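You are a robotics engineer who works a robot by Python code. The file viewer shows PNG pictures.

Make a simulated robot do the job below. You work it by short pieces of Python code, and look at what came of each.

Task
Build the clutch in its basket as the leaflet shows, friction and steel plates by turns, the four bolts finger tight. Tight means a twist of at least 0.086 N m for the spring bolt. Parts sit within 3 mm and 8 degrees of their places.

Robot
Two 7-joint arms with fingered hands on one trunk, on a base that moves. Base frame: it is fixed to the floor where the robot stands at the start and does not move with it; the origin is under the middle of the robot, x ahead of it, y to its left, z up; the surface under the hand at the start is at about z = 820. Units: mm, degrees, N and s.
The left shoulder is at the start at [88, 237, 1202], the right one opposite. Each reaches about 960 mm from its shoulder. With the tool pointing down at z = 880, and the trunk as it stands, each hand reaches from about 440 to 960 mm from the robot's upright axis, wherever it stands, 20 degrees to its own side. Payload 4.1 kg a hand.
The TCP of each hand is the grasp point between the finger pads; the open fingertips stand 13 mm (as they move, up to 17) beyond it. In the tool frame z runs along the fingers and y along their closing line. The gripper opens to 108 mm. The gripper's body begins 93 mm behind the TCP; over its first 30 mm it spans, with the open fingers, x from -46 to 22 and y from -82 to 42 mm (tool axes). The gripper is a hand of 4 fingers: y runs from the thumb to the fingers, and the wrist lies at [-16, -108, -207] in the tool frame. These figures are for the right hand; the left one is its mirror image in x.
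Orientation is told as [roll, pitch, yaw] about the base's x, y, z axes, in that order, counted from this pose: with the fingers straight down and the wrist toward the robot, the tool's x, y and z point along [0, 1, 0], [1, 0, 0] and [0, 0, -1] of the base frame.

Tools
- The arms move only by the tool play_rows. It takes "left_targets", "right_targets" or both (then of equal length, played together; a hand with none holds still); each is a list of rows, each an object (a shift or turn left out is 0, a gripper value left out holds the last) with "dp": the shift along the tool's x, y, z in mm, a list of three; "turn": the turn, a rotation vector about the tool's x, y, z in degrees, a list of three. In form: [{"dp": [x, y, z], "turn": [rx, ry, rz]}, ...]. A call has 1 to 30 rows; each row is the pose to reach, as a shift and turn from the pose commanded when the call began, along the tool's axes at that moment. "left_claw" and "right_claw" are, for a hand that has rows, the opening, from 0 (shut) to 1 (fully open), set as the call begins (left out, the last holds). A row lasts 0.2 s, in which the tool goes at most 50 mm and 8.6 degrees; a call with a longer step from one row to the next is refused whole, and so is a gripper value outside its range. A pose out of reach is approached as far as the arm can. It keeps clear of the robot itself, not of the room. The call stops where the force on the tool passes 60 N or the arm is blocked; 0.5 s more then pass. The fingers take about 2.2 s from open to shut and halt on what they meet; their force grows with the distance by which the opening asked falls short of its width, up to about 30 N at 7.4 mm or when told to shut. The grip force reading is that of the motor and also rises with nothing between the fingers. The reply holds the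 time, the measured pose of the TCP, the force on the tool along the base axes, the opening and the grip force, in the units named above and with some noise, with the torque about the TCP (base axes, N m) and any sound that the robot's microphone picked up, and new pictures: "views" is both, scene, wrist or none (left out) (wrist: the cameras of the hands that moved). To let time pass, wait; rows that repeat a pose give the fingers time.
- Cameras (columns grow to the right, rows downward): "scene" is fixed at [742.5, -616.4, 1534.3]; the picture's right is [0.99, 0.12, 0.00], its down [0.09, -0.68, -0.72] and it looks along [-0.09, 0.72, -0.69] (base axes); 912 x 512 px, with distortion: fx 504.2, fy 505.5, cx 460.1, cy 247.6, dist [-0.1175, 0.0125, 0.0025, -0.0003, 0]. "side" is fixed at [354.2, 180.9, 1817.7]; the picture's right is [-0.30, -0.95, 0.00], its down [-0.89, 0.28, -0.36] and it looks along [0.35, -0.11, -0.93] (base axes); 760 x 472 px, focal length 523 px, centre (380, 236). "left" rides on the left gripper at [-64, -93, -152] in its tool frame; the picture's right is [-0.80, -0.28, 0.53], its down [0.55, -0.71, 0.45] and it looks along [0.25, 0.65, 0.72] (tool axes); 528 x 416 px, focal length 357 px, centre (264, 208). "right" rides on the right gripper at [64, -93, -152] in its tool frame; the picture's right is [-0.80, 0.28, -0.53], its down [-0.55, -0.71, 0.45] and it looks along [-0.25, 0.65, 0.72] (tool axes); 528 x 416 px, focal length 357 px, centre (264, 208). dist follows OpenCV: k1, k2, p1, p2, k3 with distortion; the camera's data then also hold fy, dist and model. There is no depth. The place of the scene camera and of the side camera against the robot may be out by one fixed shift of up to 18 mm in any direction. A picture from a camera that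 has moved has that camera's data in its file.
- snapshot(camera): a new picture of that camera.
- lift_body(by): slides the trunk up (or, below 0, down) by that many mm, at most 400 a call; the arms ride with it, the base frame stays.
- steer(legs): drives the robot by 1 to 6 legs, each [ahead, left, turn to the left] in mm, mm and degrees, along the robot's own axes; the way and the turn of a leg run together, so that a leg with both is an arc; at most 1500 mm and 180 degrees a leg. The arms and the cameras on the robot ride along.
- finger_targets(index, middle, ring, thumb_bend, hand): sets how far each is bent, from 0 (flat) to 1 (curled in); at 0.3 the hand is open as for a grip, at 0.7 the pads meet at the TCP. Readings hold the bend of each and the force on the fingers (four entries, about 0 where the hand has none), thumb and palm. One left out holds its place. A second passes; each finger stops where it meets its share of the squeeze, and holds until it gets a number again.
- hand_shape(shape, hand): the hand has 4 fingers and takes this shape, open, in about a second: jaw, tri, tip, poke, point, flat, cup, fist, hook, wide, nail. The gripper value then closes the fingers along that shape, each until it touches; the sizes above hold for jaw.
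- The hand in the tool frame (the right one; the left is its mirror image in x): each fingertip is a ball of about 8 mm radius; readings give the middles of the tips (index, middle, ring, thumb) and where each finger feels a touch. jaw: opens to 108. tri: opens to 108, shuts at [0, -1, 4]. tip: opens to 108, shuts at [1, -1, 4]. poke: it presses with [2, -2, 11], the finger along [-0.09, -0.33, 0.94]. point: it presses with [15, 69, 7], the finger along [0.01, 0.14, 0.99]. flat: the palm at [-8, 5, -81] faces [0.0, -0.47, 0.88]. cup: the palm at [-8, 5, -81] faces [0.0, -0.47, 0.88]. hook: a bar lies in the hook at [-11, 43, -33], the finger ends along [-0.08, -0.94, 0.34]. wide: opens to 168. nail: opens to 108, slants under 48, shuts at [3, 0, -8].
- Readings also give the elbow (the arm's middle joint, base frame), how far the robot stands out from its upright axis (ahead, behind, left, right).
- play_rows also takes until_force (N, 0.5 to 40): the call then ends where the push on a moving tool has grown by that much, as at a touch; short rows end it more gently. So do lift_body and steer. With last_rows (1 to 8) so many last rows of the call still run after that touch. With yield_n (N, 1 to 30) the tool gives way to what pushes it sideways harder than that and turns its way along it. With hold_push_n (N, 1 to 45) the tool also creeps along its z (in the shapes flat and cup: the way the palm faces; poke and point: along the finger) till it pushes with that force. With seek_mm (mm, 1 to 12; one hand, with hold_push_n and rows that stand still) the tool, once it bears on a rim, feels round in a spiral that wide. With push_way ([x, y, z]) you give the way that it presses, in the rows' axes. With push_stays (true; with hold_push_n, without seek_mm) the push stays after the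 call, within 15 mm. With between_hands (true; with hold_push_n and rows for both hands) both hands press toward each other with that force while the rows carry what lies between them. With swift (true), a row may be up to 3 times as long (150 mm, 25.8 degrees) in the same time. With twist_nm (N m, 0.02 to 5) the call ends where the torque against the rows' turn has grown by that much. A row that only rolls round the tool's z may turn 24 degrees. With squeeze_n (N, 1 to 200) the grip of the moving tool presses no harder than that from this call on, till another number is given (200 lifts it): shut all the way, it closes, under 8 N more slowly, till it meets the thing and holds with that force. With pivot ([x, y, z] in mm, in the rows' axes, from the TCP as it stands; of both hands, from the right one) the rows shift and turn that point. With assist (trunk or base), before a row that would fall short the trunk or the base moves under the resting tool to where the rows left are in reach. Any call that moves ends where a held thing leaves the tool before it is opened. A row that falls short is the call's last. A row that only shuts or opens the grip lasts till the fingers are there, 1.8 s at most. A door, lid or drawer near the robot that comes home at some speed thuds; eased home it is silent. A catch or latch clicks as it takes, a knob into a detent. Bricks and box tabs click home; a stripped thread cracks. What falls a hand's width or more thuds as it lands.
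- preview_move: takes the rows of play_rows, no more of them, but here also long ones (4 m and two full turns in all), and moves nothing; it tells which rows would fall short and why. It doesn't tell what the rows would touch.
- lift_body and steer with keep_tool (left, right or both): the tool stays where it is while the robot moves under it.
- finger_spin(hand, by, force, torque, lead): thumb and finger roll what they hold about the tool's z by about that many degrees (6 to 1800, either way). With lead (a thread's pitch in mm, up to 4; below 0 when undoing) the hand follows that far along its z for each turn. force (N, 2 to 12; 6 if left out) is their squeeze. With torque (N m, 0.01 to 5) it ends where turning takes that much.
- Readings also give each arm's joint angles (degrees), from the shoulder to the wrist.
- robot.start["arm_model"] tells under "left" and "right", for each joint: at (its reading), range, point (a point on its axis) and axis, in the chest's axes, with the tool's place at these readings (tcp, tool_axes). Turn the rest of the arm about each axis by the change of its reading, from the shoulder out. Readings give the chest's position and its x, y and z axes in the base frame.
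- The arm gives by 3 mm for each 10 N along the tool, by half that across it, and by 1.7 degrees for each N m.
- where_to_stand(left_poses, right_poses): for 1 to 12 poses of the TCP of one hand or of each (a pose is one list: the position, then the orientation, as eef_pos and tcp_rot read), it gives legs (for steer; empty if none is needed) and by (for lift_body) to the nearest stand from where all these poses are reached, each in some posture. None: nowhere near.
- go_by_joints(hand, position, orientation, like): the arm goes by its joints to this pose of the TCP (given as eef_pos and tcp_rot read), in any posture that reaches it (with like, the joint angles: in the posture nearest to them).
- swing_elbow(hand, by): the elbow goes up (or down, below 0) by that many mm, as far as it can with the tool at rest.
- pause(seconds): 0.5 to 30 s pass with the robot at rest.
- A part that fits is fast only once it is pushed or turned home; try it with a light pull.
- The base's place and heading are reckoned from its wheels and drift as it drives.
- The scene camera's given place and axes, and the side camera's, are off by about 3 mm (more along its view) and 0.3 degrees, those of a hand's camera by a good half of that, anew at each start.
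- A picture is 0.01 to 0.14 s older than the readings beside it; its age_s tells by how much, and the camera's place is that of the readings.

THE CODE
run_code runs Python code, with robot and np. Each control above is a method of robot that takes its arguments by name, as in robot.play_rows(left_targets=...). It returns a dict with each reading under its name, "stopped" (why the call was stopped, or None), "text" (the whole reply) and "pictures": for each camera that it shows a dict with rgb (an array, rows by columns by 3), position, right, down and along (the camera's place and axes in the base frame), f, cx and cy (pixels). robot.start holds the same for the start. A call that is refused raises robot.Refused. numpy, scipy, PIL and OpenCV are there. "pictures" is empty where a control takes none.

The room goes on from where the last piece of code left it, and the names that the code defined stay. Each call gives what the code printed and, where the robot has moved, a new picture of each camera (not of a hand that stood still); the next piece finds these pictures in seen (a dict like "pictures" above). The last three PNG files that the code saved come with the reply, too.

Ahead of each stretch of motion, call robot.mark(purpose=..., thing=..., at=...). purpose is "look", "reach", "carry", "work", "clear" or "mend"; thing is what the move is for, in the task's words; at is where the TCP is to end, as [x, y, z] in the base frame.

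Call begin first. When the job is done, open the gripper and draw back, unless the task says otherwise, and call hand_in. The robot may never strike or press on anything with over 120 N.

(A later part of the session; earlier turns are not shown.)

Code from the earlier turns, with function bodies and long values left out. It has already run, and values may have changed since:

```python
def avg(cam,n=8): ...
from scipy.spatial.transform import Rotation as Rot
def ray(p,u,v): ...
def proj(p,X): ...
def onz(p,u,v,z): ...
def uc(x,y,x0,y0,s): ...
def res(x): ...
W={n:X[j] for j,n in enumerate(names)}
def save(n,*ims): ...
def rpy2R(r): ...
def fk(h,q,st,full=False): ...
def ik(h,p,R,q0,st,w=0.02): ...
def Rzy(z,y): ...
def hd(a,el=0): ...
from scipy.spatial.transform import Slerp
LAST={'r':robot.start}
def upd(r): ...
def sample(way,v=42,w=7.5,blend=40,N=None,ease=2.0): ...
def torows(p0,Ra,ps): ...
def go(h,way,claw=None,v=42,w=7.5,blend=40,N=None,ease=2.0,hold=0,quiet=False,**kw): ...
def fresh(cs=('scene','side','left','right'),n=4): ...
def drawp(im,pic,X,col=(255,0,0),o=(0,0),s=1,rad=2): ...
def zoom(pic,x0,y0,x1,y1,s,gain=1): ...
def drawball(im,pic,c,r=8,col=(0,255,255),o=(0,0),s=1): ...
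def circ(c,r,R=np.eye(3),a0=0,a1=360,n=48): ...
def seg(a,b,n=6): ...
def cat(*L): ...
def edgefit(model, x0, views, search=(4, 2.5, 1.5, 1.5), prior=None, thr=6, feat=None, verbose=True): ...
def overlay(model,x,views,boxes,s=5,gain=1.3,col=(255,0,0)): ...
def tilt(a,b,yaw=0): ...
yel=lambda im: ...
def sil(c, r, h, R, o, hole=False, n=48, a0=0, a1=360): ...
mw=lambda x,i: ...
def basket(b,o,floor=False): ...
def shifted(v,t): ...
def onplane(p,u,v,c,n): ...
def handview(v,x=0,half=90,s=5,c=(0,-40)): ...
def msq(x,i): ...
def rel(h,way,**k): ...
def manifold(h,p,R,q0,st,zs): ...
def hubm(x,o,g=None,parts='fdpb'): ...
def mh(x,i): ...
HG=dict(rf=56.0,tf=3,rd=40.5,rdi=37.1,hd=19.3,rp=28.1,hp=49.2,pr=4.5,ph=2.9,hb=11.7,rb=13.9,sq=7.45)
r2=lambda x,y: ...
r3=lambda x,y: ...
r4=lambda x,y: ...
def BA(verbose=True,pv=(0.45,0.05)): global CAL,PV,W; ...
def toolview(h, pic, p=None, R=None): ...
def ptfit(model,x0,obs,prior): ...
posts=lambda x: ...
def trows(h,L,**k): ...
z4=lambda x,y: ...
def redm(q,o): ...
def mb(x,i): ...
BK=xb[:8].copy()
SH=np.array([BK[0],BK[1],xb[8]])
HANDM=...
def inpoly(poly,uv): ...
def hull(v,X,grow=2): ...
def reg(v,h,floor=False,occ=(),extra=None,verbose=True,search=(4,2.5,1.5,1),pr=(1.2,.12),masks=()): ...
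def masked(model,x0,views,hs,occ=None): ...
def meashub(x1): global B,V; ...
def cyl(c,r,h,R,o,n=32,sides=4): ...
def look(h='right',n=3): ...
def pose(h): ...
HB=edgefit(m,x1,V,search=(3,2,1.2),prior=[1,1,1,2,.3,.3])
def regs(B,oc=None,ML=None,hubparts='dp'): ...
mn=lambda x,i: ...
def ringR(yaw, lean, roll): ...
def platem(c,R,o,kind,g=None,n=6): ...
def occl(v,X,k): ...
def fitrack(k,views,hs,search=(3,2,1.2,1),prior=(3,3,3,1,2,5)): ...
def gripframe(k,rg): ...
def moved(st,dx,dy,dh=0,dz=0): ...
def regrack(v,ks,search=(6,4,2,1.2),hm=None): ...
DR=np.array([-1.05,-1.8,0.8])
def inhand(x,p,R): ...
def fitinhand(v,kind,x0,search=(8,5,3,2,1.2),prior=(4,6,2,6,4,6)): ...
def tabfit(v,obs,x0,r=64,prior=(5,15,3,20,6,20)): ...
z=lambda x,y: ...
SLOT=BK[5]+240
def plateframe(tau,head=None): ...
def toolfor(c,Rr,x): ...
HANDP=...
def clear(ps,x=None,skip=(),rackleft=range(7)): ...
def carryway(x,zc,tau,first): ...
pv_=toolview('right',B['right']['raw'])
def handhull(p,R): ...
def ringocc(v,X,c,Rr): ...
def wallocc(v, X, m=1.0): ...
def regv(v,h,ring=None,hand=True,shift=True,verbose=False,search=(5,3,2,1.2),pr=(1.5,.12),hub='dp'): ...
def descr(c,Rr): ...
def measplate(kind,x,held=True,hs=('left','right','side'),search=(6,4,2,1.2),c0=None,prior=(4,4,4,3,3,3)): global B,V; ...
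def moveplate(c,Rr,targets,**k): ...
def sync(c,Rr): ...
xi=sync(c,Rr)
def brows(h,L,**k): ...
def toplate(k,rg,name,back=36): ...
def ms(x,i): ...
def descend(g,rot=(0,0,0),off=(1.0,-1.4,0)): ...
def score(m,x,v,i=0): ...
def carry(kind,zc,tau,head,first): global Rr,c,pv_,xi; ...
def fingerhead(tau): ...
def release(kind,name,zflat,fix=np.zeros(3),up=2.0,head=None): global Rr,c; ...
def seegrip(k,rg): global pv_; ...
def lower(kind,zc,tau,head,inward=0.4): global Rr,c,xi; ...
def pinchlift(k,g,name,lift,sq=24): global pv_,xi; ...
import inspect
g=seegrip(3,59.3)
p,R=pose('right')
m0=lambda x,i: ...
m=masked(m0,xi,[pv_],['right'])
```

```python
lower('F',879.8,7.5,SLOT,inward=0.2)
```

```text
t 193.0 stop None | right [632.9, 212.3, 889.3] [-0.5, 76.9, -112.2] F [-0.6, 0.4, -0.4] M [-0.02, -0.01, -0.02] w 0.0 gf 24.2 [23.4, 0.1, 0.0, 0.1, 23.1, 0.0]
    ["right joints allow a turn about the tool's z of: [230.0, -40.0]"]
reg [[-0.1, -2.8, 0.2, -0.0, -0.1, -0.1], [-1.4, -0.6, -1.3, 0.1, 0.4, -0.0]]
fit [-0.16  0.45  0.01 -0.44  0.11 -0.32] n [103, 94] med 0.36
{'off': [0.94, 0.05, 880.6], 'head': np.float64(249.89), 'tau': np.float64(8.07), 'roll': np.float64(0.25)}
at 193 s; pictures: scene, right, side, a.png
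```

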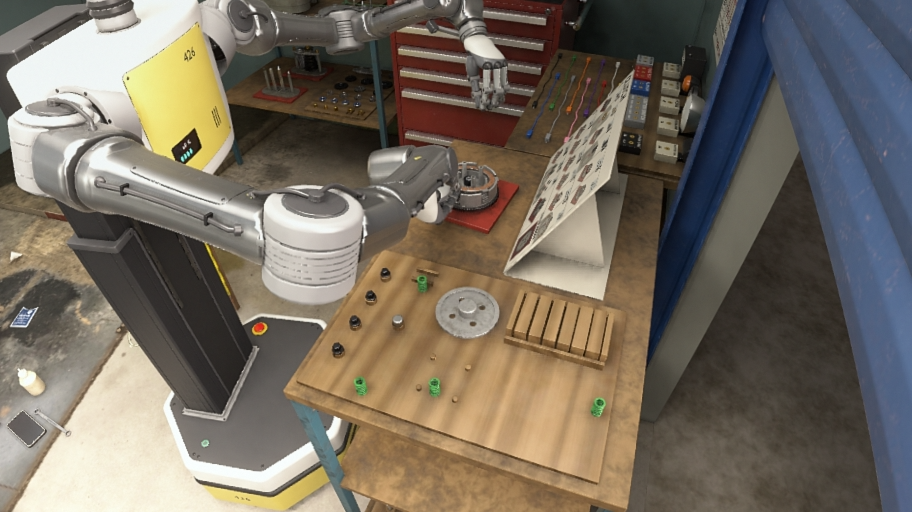

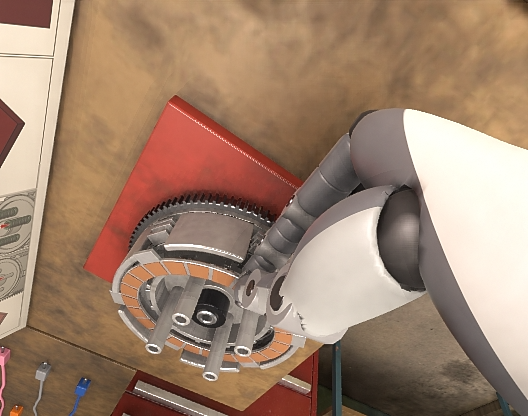

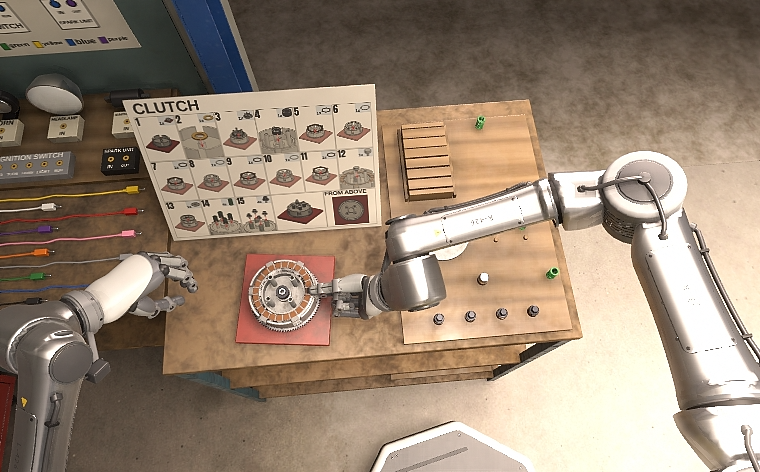

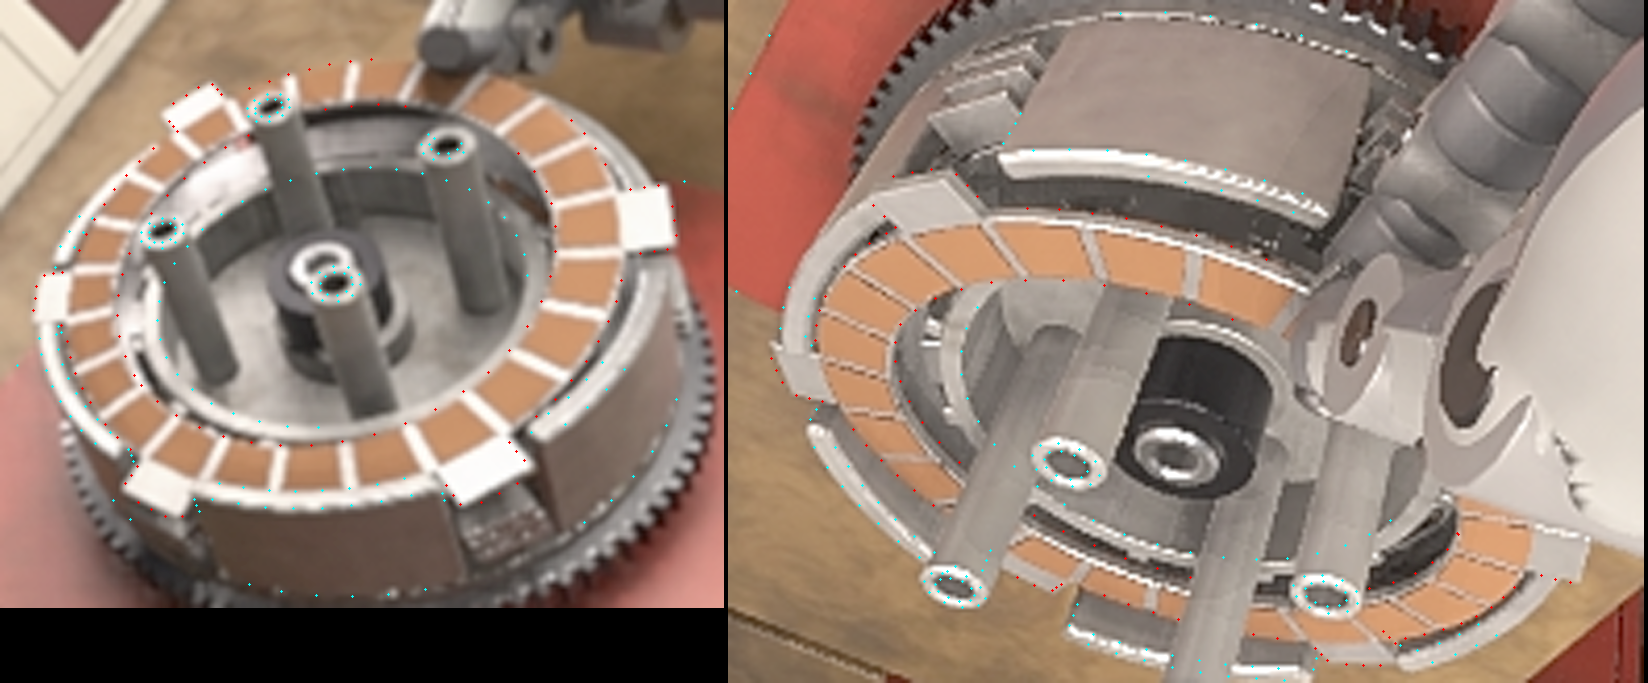

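```python
release('F','friction plate 4',872.0,fix=[-0.7,0.0,-0.5],up=1.8)
```

```text
t 195.7 stop None | right [626.1, 189.5, 892.7] [-0.4, 76.9, -112.2] F [0.6, 0.4, -0.1] M [0.02, 0.01, 0.03] w 6.3 gf 0.1 [0.0, 0.0, 0.0, 0.0, 0.1, 0.0]
    ["right joints allow a turn about the tool's z of: [240.0, -40.0]"]
[[1.7, 10.2, 3.9], [-9.1, -3.8, -58.6], [-27.2, -6.1, -66.0], [1.2, -11.1, 3.3]]
reg [[-0.2, -2.5, 1.5, -0.0, 0.0, -0.1], [-2.1, -0.8, -1.9, 0.3, 0.3, 0.0]]
fit [-0.49 -0.92 -0.12  0.22  0.19 -0.26] n [112, 77] med 0.28
{'off': [-0.49, -0.92, 871.88], 'head': np.float64(250.28), 'tau': np.float64(-0.14), 'roll': np.float64(-0.25)}
at 196 s; pictures: scene, right, side, a.png
```

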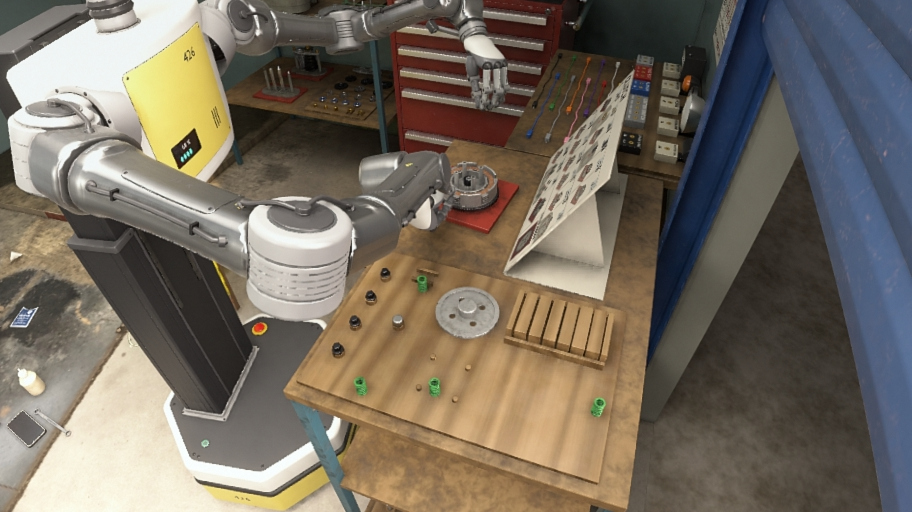

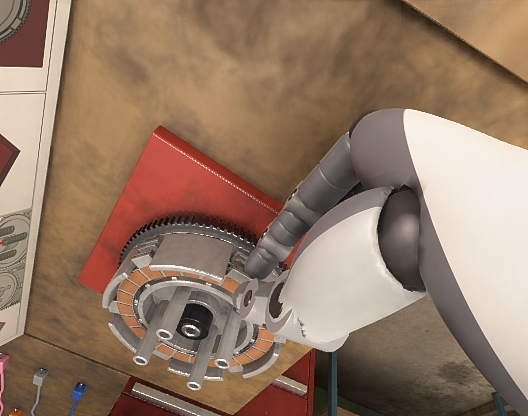

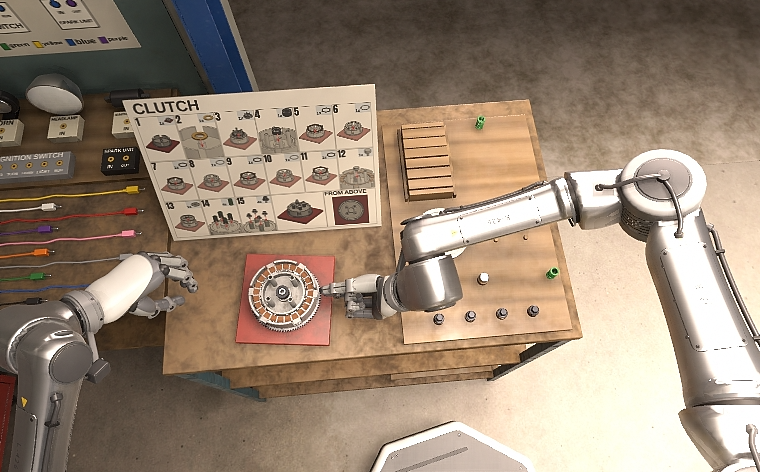

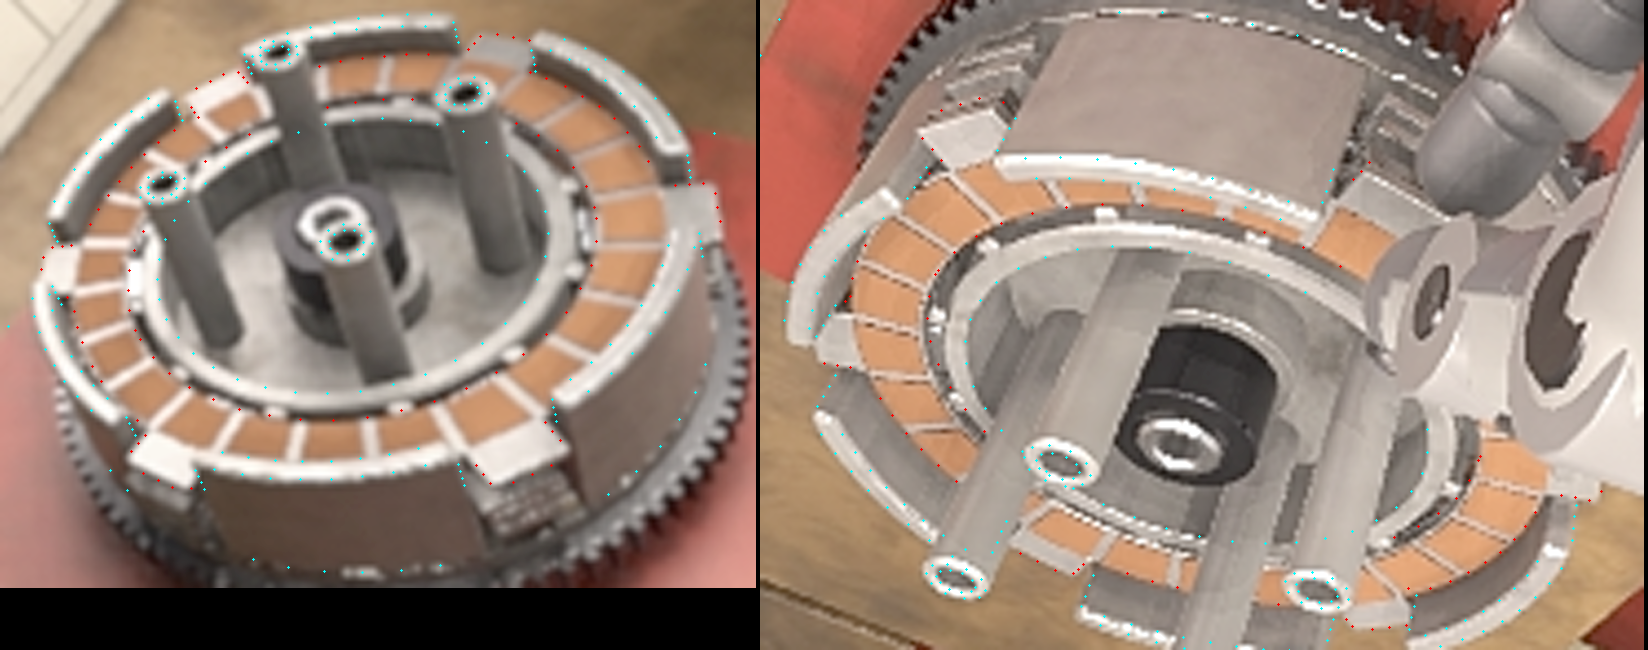

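```python
print({k:np.round(v,1).tolist() for k,v in W.items()})
S=fresh(('side','scene'),n=5)
save('a.png',zoom(S['side'],165,160,380,240,7),)
save('b.png',zoom(S['side'],405,190,575,335,5),zoom(S['scene'],320,255,520,410,4))
```

```text
{'post1': [816.5, -222.8, 878.4], 'post2': [801.4, -259.3, 878.5], 'post3': [764.8, -244.2, 878.5], 'post4': [779.7, -207.5, 878.8], 'sprA': [904.6, -227.3, 857.0], 'sprB': [661.1, -164.5, 858.7], 'nut': [696.7, -188.8, 842.5], 'washer': [605.1, -188.9, 831.6], 'peg1': [689.6, -231.8, 835.2], 'peg2': [631.4, -218.6, 835.2], 'peg3': [644.5, -160.1, 835.4], 'tablecorner': [941.1, -364.4, 820.4], 'boardcorner': [901.4, -335.3, 829.9], 'sprC': [544.6, -233.5, 858.6], 'sprD': [601.8, -13.5, 857.1], 'push': [575.4, -103.4, 849.5], 'b1': [528.8, 4.7, 849.9], 'b2': [515.3, -53.3, 850.8], 'b3': [502.1, -112.0, 850.6], 'b4': [488.6, -170.3, 850.7], 'shaft': [655.3, 268.9, 881.7], 'redFL': [765.7, 322.1, 833.7], 'redFR': [708.8, 158.0, 833.3], 'redNR': [544.8, 215.5, 832.3], 'f1': [715.6, 269.5, 880.7], 'f2': [702.1, 229.5, 879.8], 'f3': [686.7, 217.0, 880.1], 'f4': [644.5, 209.9, 881.4], 'f5': [626.1, 216.8, 880.8], 'f6': [599.5, 248.1, 880.8], 'f7': [712.4, 288.9, 879.8], 'f8': [684.4, 321.4, 881.2], 'F1ur': [776.3, -96.6, 939.4], 'F2ur': [800.0, -101.7, 939.5], 'F3ur': [823.6, -106.1, 938.9], 'F4ur': [847.3, -112.0, 940.2], 'F1r': [770.5, -125.0, 887.9], 'F2r': [794.3, -131.0, 888.6], 'F3r': [817.6, -136.3, 887.5], 'F4r': [841.3, -141.5, 887.4], 'F1ul': [789.5, -37.6, 940.4], 'F2ul': [812.8, -42.4, 940.6], 'F3ul': [836.1, -47.3, 941.0], 'F4ul': [859.6, -52.7, 940.7], 'leafBR': [749.6, 50.2, 823.9], 'leafTR': [897.9, 16.3, 1086.3], 'leafTL': [992.0, 424.8, 1082.8]}
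at 196 s; pictures: a.png, b.png
```

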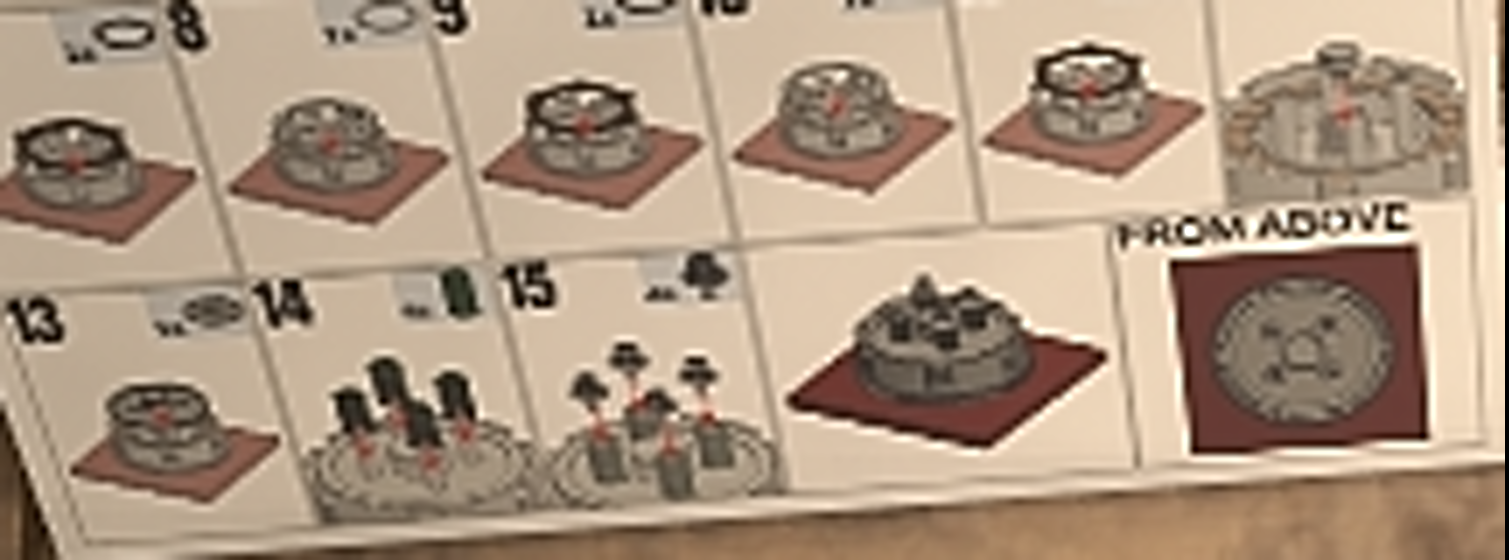

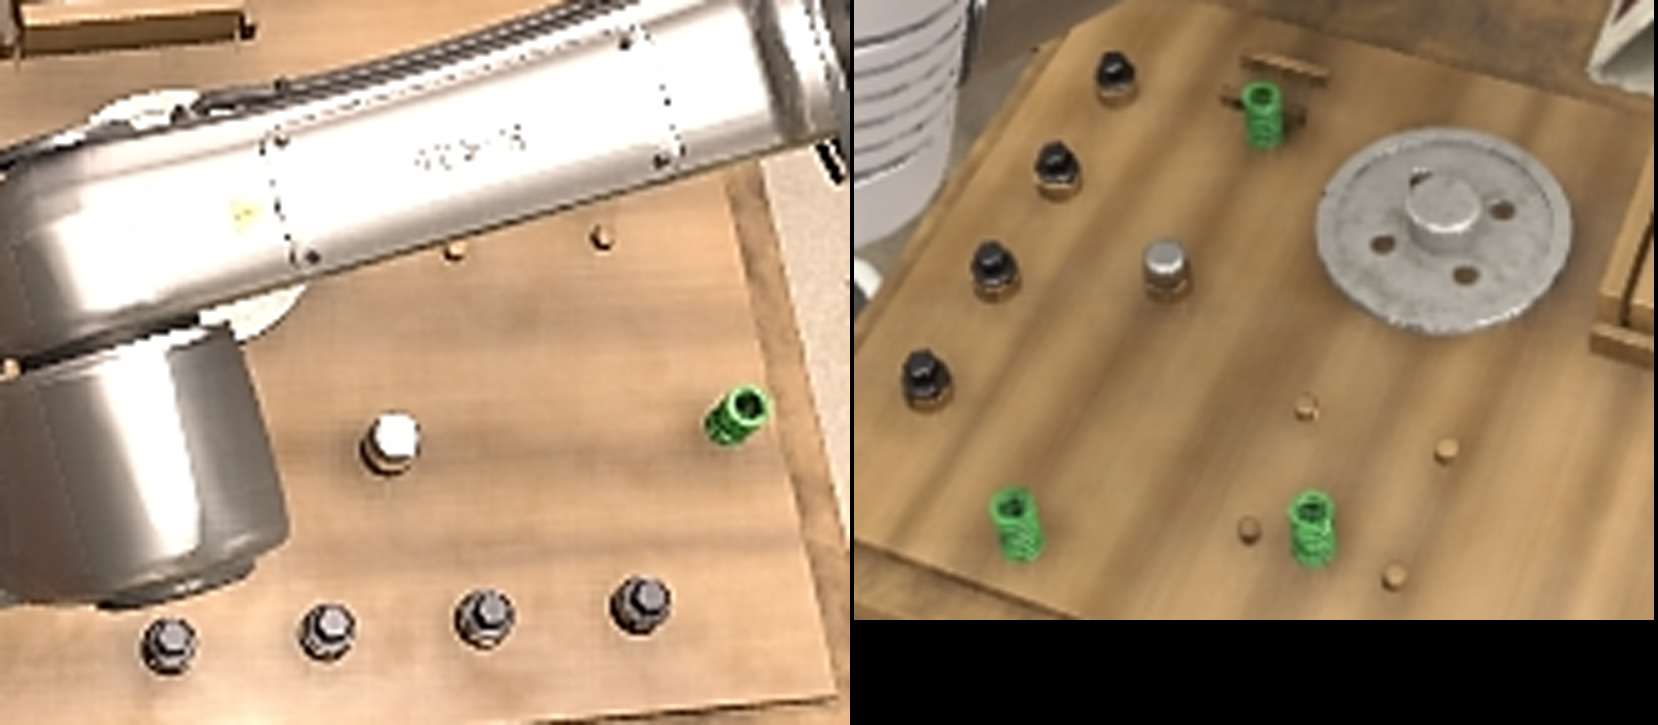

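```python
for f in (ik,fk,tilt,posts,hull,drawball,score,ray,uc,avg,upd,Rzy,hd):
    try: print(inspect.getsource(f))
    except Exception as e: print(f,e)
print(HB,HG,BK,DR,SH if 'SH' in globals() else None); print(posts(HB))
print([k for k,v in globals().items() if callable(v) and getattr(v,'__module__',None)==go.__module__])
print(LAST['r']['text'])
```

```text
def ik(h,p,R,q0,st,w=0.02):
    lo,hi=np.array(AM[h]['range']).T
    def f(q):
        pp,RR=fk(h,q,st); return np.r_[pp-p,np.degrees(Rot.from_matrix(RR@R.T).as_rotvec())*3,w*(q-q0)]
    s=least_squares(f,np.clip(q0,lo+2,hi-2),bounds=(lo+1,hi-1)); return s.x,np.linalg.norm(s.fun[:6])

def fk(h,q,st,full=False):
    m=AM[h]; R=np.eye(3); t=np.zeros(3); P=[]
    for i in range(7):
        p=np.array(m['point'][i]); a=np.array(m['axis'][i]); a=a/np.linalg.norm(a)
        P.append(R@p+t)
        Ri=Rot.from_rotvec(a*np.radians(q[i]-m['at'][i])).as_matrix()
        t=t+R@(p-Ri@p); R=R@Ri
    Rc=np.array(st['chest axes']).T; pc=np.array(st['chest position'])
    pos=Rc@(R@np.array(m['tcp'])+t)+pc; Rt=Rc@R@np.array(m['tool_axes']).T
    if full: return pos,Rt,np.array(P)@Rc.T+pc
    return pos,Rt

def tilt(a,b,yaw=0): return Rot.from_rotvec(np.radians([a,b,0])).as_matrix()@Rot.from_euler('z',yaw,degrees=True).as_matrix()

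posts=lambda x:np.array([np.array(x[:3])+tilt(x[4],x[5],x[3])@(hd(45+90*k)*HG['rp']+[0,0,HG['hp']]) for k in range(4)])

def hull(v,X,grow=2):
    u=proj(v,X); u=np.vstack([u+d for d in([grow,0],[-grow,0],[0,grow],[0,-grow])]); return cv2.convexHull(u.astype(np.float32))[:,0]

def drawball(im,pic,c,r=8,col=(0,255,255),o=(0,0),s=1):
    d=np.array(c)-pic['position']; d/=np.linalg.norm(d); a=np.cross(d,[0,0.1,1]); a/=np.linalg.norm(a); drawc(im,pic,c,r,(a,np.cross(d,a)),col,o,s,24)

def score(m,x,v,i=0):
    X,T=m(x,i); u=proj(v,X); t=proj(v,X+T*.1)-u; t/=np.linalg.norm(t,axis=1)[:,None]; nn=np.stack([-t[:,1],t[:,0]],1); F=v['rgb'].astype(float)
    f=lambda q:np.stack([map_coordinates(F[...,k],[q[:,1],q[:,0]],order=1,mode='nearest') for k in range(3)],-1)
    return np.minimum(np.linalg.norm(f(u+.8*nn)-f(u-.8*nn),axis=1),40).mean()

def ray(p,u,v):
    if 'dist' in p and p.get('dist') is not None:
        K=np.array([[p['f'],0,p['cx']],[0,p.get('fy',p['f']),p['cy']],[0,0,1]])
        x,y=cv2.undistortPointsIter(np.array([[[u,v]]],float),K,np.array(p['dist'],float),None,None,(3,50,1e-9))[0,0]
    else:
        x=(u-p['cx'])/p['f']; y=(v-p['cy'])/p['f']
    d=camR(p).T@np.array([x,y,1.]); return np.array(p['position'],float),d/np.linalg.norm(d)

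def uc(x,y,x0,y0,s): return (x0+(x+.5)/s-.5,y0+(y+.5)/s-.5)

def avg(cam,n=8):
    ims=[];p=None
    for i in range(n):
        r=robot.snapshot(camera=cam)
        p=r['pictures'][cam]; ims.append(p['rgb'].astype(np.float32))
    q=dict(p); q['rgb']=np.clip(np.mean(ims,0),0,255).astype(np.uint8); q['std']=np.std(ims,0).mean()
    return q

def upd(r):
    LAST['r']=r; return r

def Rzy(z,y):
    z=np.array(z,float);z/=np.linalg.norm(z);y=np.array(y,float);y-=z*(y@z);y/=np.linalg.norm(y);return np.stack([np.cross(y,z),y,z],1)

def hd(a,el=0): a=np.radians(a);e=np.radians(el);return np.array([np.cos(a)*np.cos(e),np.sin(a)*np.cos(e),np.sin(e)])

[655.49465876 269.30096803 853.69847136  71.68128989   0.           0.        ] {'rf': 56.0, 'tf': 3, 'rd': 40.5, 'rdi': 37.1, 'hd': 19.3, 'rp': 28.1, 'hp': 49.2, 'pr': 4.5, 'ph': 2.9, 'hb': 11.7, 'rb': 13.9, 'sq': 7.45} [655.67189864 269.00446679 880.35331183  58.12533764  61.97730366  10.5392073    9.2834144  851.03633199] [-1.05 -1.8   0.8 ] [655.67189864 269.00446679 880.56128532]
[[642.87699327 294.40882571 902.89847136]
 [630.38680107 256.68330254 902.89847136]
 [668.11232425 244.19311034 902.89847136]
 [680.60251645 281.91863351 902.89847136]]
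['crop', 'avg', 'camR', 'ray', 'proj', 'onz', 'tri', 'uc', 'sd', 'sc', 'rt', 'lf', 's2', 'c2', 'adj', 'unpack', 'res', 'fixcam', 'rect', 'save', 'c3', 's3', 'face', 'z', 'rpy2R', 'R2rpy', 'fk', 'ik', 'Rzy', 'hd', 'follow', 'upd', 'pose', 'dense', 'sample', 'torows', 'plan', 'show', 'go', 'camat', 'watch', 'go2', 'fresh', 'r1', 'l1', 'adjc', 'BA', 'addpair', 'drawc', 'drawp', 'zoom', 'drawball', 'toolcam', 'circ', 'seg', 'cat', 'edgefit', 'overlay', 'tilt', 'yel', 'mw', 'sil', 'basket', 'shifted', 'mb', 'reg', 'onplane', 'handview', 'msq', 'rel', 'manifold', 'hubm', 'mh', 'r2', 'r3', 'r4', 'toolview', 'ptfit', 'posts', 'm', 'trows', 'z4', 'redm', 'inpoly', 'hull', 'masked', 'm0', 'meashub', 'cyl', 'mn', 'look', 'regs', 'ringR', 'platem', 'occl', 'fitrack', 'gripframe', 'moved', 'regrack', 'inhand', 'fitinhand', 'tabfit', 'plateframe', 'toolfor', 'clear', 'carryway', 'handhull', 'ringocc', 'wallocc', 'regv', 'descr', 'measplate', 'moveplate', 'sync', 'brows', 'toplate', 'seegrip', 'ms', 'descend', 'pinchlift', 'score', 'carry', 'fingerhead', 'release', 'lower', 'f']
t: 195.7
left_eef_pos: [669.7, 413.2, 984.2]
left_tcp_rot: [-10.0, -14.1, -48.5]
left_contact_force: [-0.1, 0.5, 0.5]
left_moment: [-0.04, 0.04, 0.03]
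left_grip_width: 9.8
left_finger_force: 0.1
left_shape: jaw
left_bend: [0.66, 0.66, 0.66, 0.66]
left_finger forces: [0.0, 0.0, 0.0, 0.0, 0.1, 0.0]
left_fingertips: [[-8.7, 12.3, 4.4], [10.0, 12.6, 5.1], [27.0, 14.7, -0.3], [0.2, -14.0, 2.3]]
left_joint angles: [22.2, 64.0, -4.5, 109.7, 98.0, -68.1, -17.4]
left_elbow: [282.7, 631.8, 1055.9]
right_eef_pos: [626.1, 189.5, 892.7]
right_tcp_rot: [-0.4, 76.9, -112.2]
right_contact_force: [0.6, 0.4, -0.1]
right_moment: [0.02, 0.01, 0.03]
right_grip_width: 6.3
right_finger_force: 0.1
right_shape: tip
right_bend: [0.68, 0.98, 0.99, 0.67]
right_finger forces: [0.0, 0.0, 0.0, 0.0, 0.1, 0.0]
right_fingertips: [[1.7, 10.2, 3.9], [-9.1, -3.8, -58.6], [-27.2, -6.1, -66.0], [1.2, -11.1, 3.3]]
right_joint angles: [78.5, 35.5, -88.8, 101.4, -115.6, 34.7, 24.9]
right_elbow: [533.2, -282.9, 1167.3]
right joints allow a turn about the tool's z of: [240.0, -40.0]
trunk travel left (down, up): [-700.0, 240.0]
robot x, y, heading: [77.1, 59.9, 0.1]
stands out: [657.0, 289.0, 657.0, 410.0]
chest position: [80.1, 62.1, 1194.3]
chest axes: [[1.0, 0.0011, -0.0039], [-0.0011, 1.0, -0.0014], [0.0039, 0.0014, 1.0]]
at 196 s; pictures: none, as the robot has not moved
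```

```python
S=fresh(('side','scene'),n=8)
ims=[]
for nm in ('push','b3'):
    for cn in ('scene','side'):
        u=proj(S[cn],np.array([W[nm]-[0,0,8]]))[0].round().astype(int)
        im=zoom(S[cn],u[0]-13,u[1]-13,u[0]+13,u[1]+13,16,1.2)
        drawp(im,S[cn],circ(W[nm],8 if nm=='push' else 5.5,n=16)[0],(255,0,0),(u[0]-13,u[1]-13),16,2)
        drawp(im,S[cn],circ([W[nm][0],W[nm][1],829.5],9,n=16)[0],(0,255,255),(u[0]-13,u[1]-13),16,2)
        ims.append(im)
save('a.png',*ims)
print(HANDM, HANDP)
```

```text
{'right': array([[528, 100],
       [370, 105],
       [345, 125],
       [290, 190],
       [243, 255],
       [228, 290],
       [232, 318],
       [275, 335],
       [340, 360],
       [400, 330],
       [528, 416]]), 'left': array([[  0, 100],
       [160, 105],
       [190, 125],
       [295, 230],
       [302, 320],
       [200, 365],
       [  0, 416]])} [[   1.   14.   11.]
 [   1.  -15.   10.]
 [   0.   28.   -9.]
 [   8.   41.  -32.]
 [ -10.   35.  -35.]
 [ -35.   30.  -45.]
 [ -35.   -5.  -35.]
 [  25.   44.  -85.]
 [ -51.   44.  -90.]
 [ -51.  -20. -100.]
 [  22.  -60.  -60.]
 [  22.  -82. -100.]
 [  -5.  -40.  -10.]
 [  64.  -93. -152.]
 [  90.  -93. -150.]
 [  64.  -65. -130.]
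 [ -16.  -50. -207.]
 [  35. -108. -207.]
 [ -66. -108. -207.]
 [ -16. -165. -207.]
 [   0.   10. -150.]]
at 196 s; pictures: a.png
```

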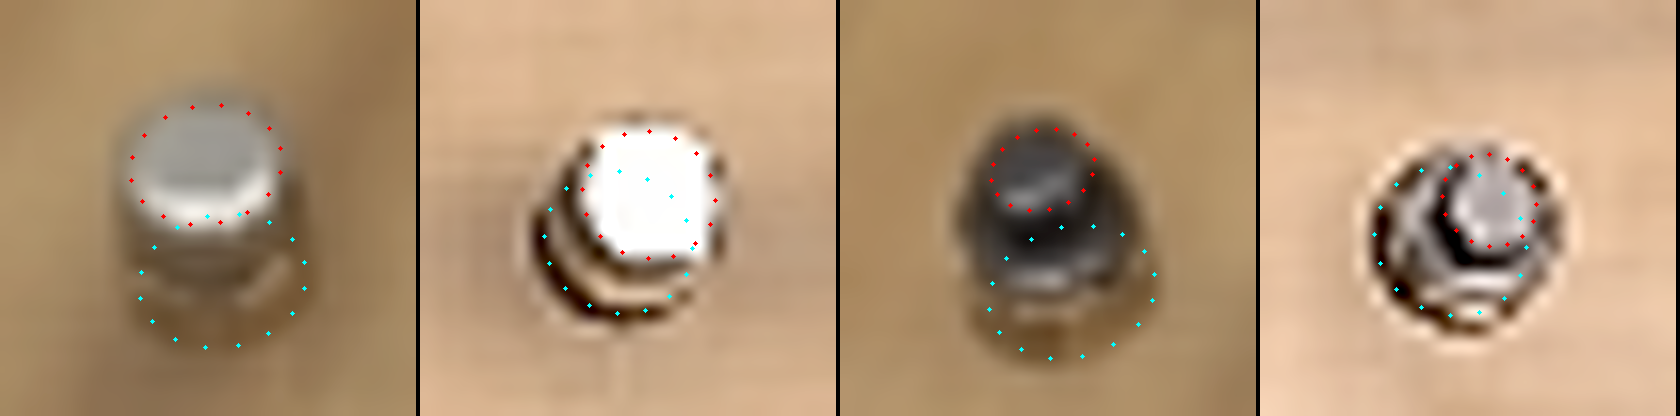

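```python
def down(yaw): return rpy2R([0,0,yaw])
def checkgo(way,purpose,thing,at,v=45,w=8,blend=50,x=None,need=None,**k):
    p,R=pose('right'); ps=sample([(p,R)]+way,v=v,w=w,blend=blend); cl=clear(ps,x,rackleft=[]); print(len(ps),cl)
    t=robot.preview_move(right_targets=torows(p,R,ps))['text']; print(t.split('\n')[0])
    assert t.startswith('every') and cl['hand-leaflet']>20 and cl['hand-lefthand']>30, t
    for kk,vv in (need or {}).items(): assert cl[kk]>vv,(kk,cl[kk])
    if purpose: robot.mark(purpose=purpose,thing=thing,at=np.round(at,1).tolist())
    r=go('right',way,v=v,w=w,blend=blend,**k); print(r['right_fingertips'],r['right_joint angles'],r['right_elbow']); return r
Rg=down(-18.3); tipoff=np.array([1,-0.8,0])
pg=W['push']+DR-Rg@tipoff; hov=pg+[0,0,40]; p,R=pose('right'); sl=Slerp([0,1],Rot.from_matrix([R,Rg]))
way=[(p+hd(SLOT)*35+[0,0,30],sl(.12).as_matrix()),(np.array([hov[0]+4,hov[1]+40,hov[2]+32]),sl(.88).as_matrix()),(hov,Rg)]
print(np.degrees(Rot.from_matrix(R.T@Rg).magnitude()))
r=checkgo(way,'reach','pusher',pg,blend=[40,40],claw=0.29,need={'hand-table':15,'hand-posts':20})
pv_=look(); save('a.png',zoom(pv_,130,200,330,400,6,1.3))
```

```text
115.19758005110185
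17 {'hand-leaflet': 143, 'hand-rack': 1038, 'hand-table': 21, 'hand-lefthand': 191, 'hand-posts': 58}
every row is in reach
t 200.2 stop None | right [576.6, -106.9, 888.2] [0.3, 0.1, -17.9] F [0.0, 0.3, 0.3] M [0.0, 0.0, 0.01] w 32.4 gf 0.1 [0.0, 0.0, 0.0, 0.0, 0.0, 0.1]
    ["right joints allow a turn about the tool's z of: [290.0, -130.0]"]
[[0.4, 23.1, 4.0], [-9.4, -4.3, -51.8], [-26.9, -7.5, -60.6], [-1.4, -24.0, 3.2]] [107.2, 46.6, -120.6, 127.4, -129.9, 67.7, -45.8] [503.6, -299.6, 1349.2]
at 200 s; pictures: scene, right, side, a.png
```

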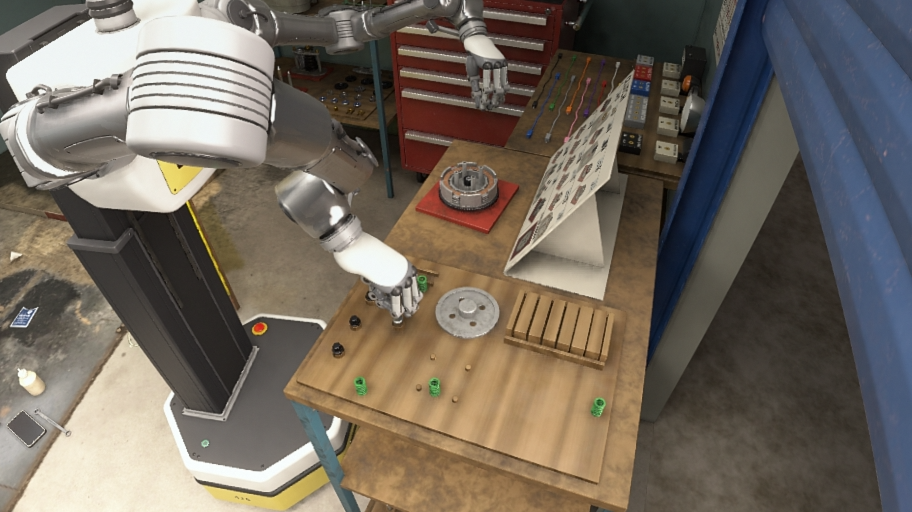

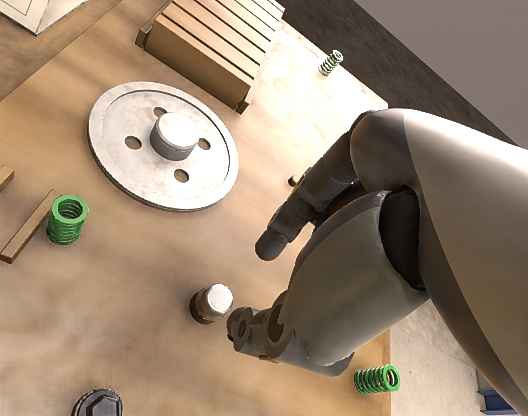

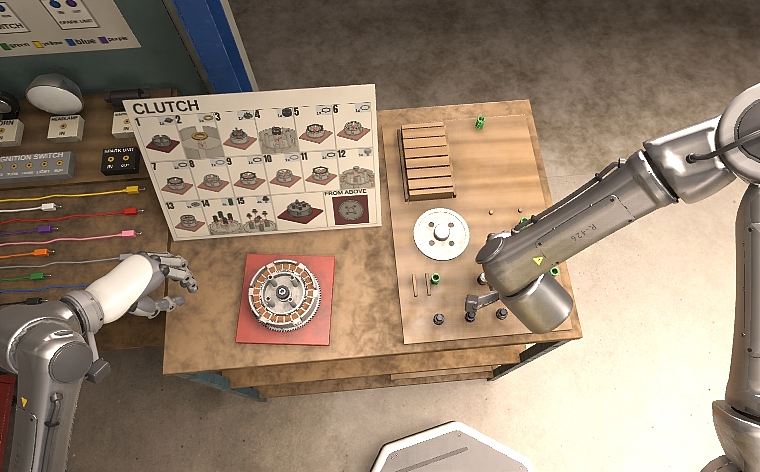

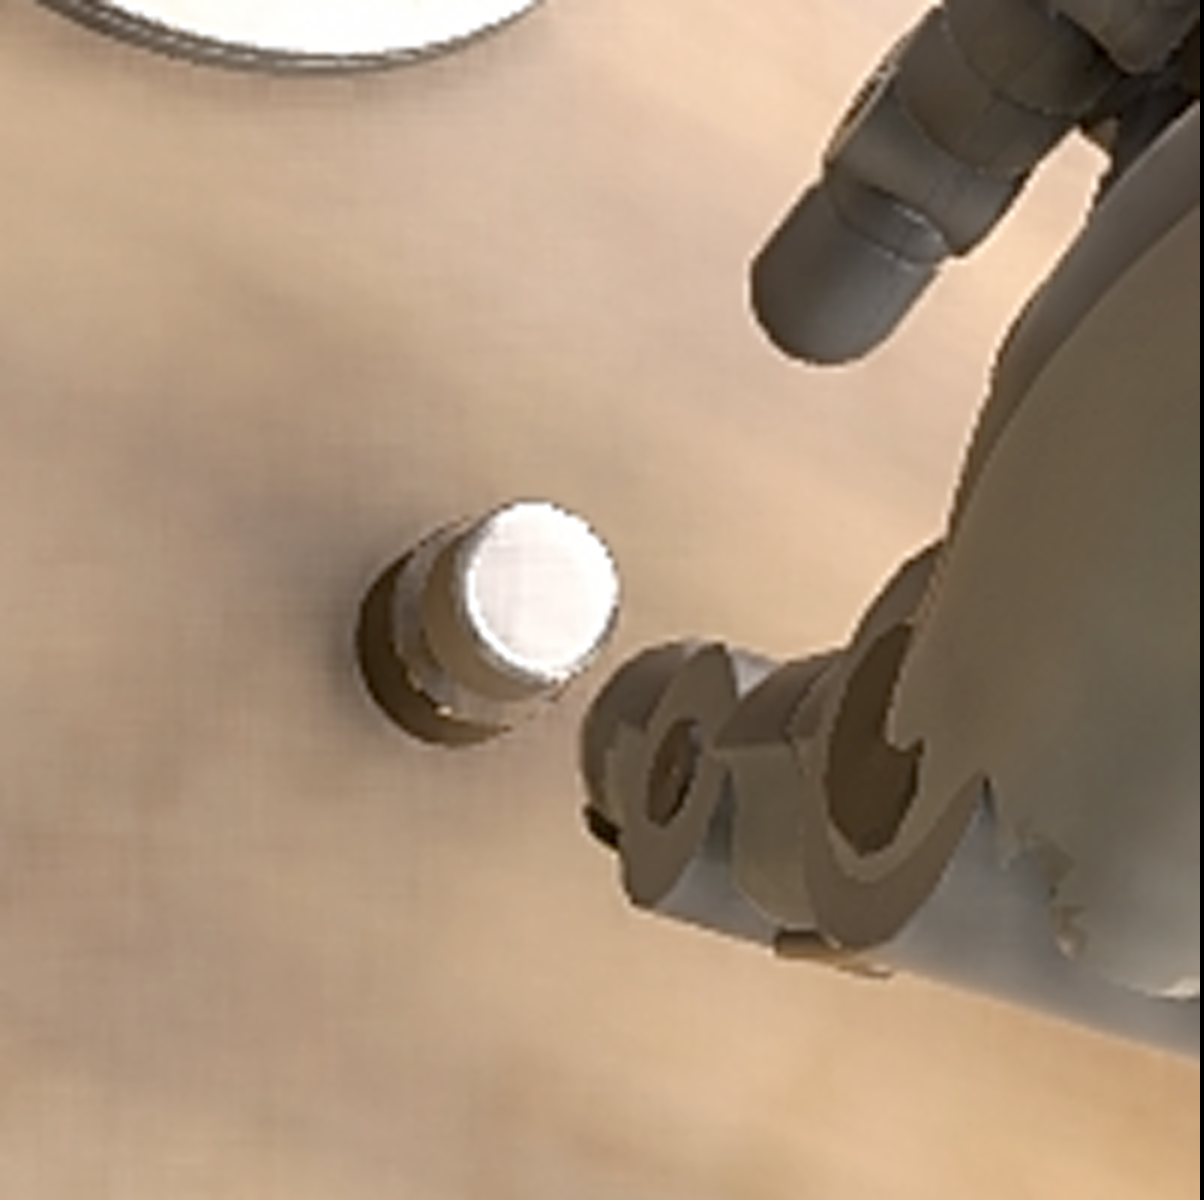

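```python
S=fresh(('side','scene'),n=5); V0=shifted(look(n=5),-DR); I3=np.eye(3)
def mpush(x,i,V=None):
    o=(V or [V0])[i]['position']
    return cat(cyl(np.array([x[0],x[1],x[2]]),x[3],x[4],I3,o,n=32,sides=2), 
               [a[near_(np.array([x[0],x[1],829.5]),x[5],o)] for a in circ([x[0],x[1],829.5],x[5],n=32)],
               [a[near_(np.array([x[0],x[1],829.5]),x[5],o)] for a in circ([x[0],x[1],x[6]],x[5],n=32)])
NE=None
def near_(c,r,o): return NE
X=circ([575,-103,830],10,n=32)[0]; d=V0['position']-np.array([575,-103,830]); NE=((X-[575,-103,830])[:,:2]@d[:2])/10/np.linalg.norm(d[:2])>0.1
c0=onz(V0,*uc(540,590,130,200,6),849.5); print(c0)
x0=np.array([c0[0],c0[1],848.5,9,8,10,837.5])
xp=edgefit(mpush,x0,[V0],search=(3,2,1.2),prior=(3,3,1.5,1,2,1,2))
ims=overlay(mpush,xp,[V0],[(180,272,245,335)],12)
save('a.png',ims[0],zoom(V0,80,75,250,220,5,0.8))
save('b.png',zoom(V0,35,185,100,255,10,1.3),zoom(V0,65,380,135,416,10,1.6))
```

```text
[ 576.17818864 -101.02653866  849.5       ]
fit [ 575.82 -100.46  850.27    8.71    8.33   10.53  839.02] n [61] med 0.16
at 200 s; pictures: a.png, b.png
```

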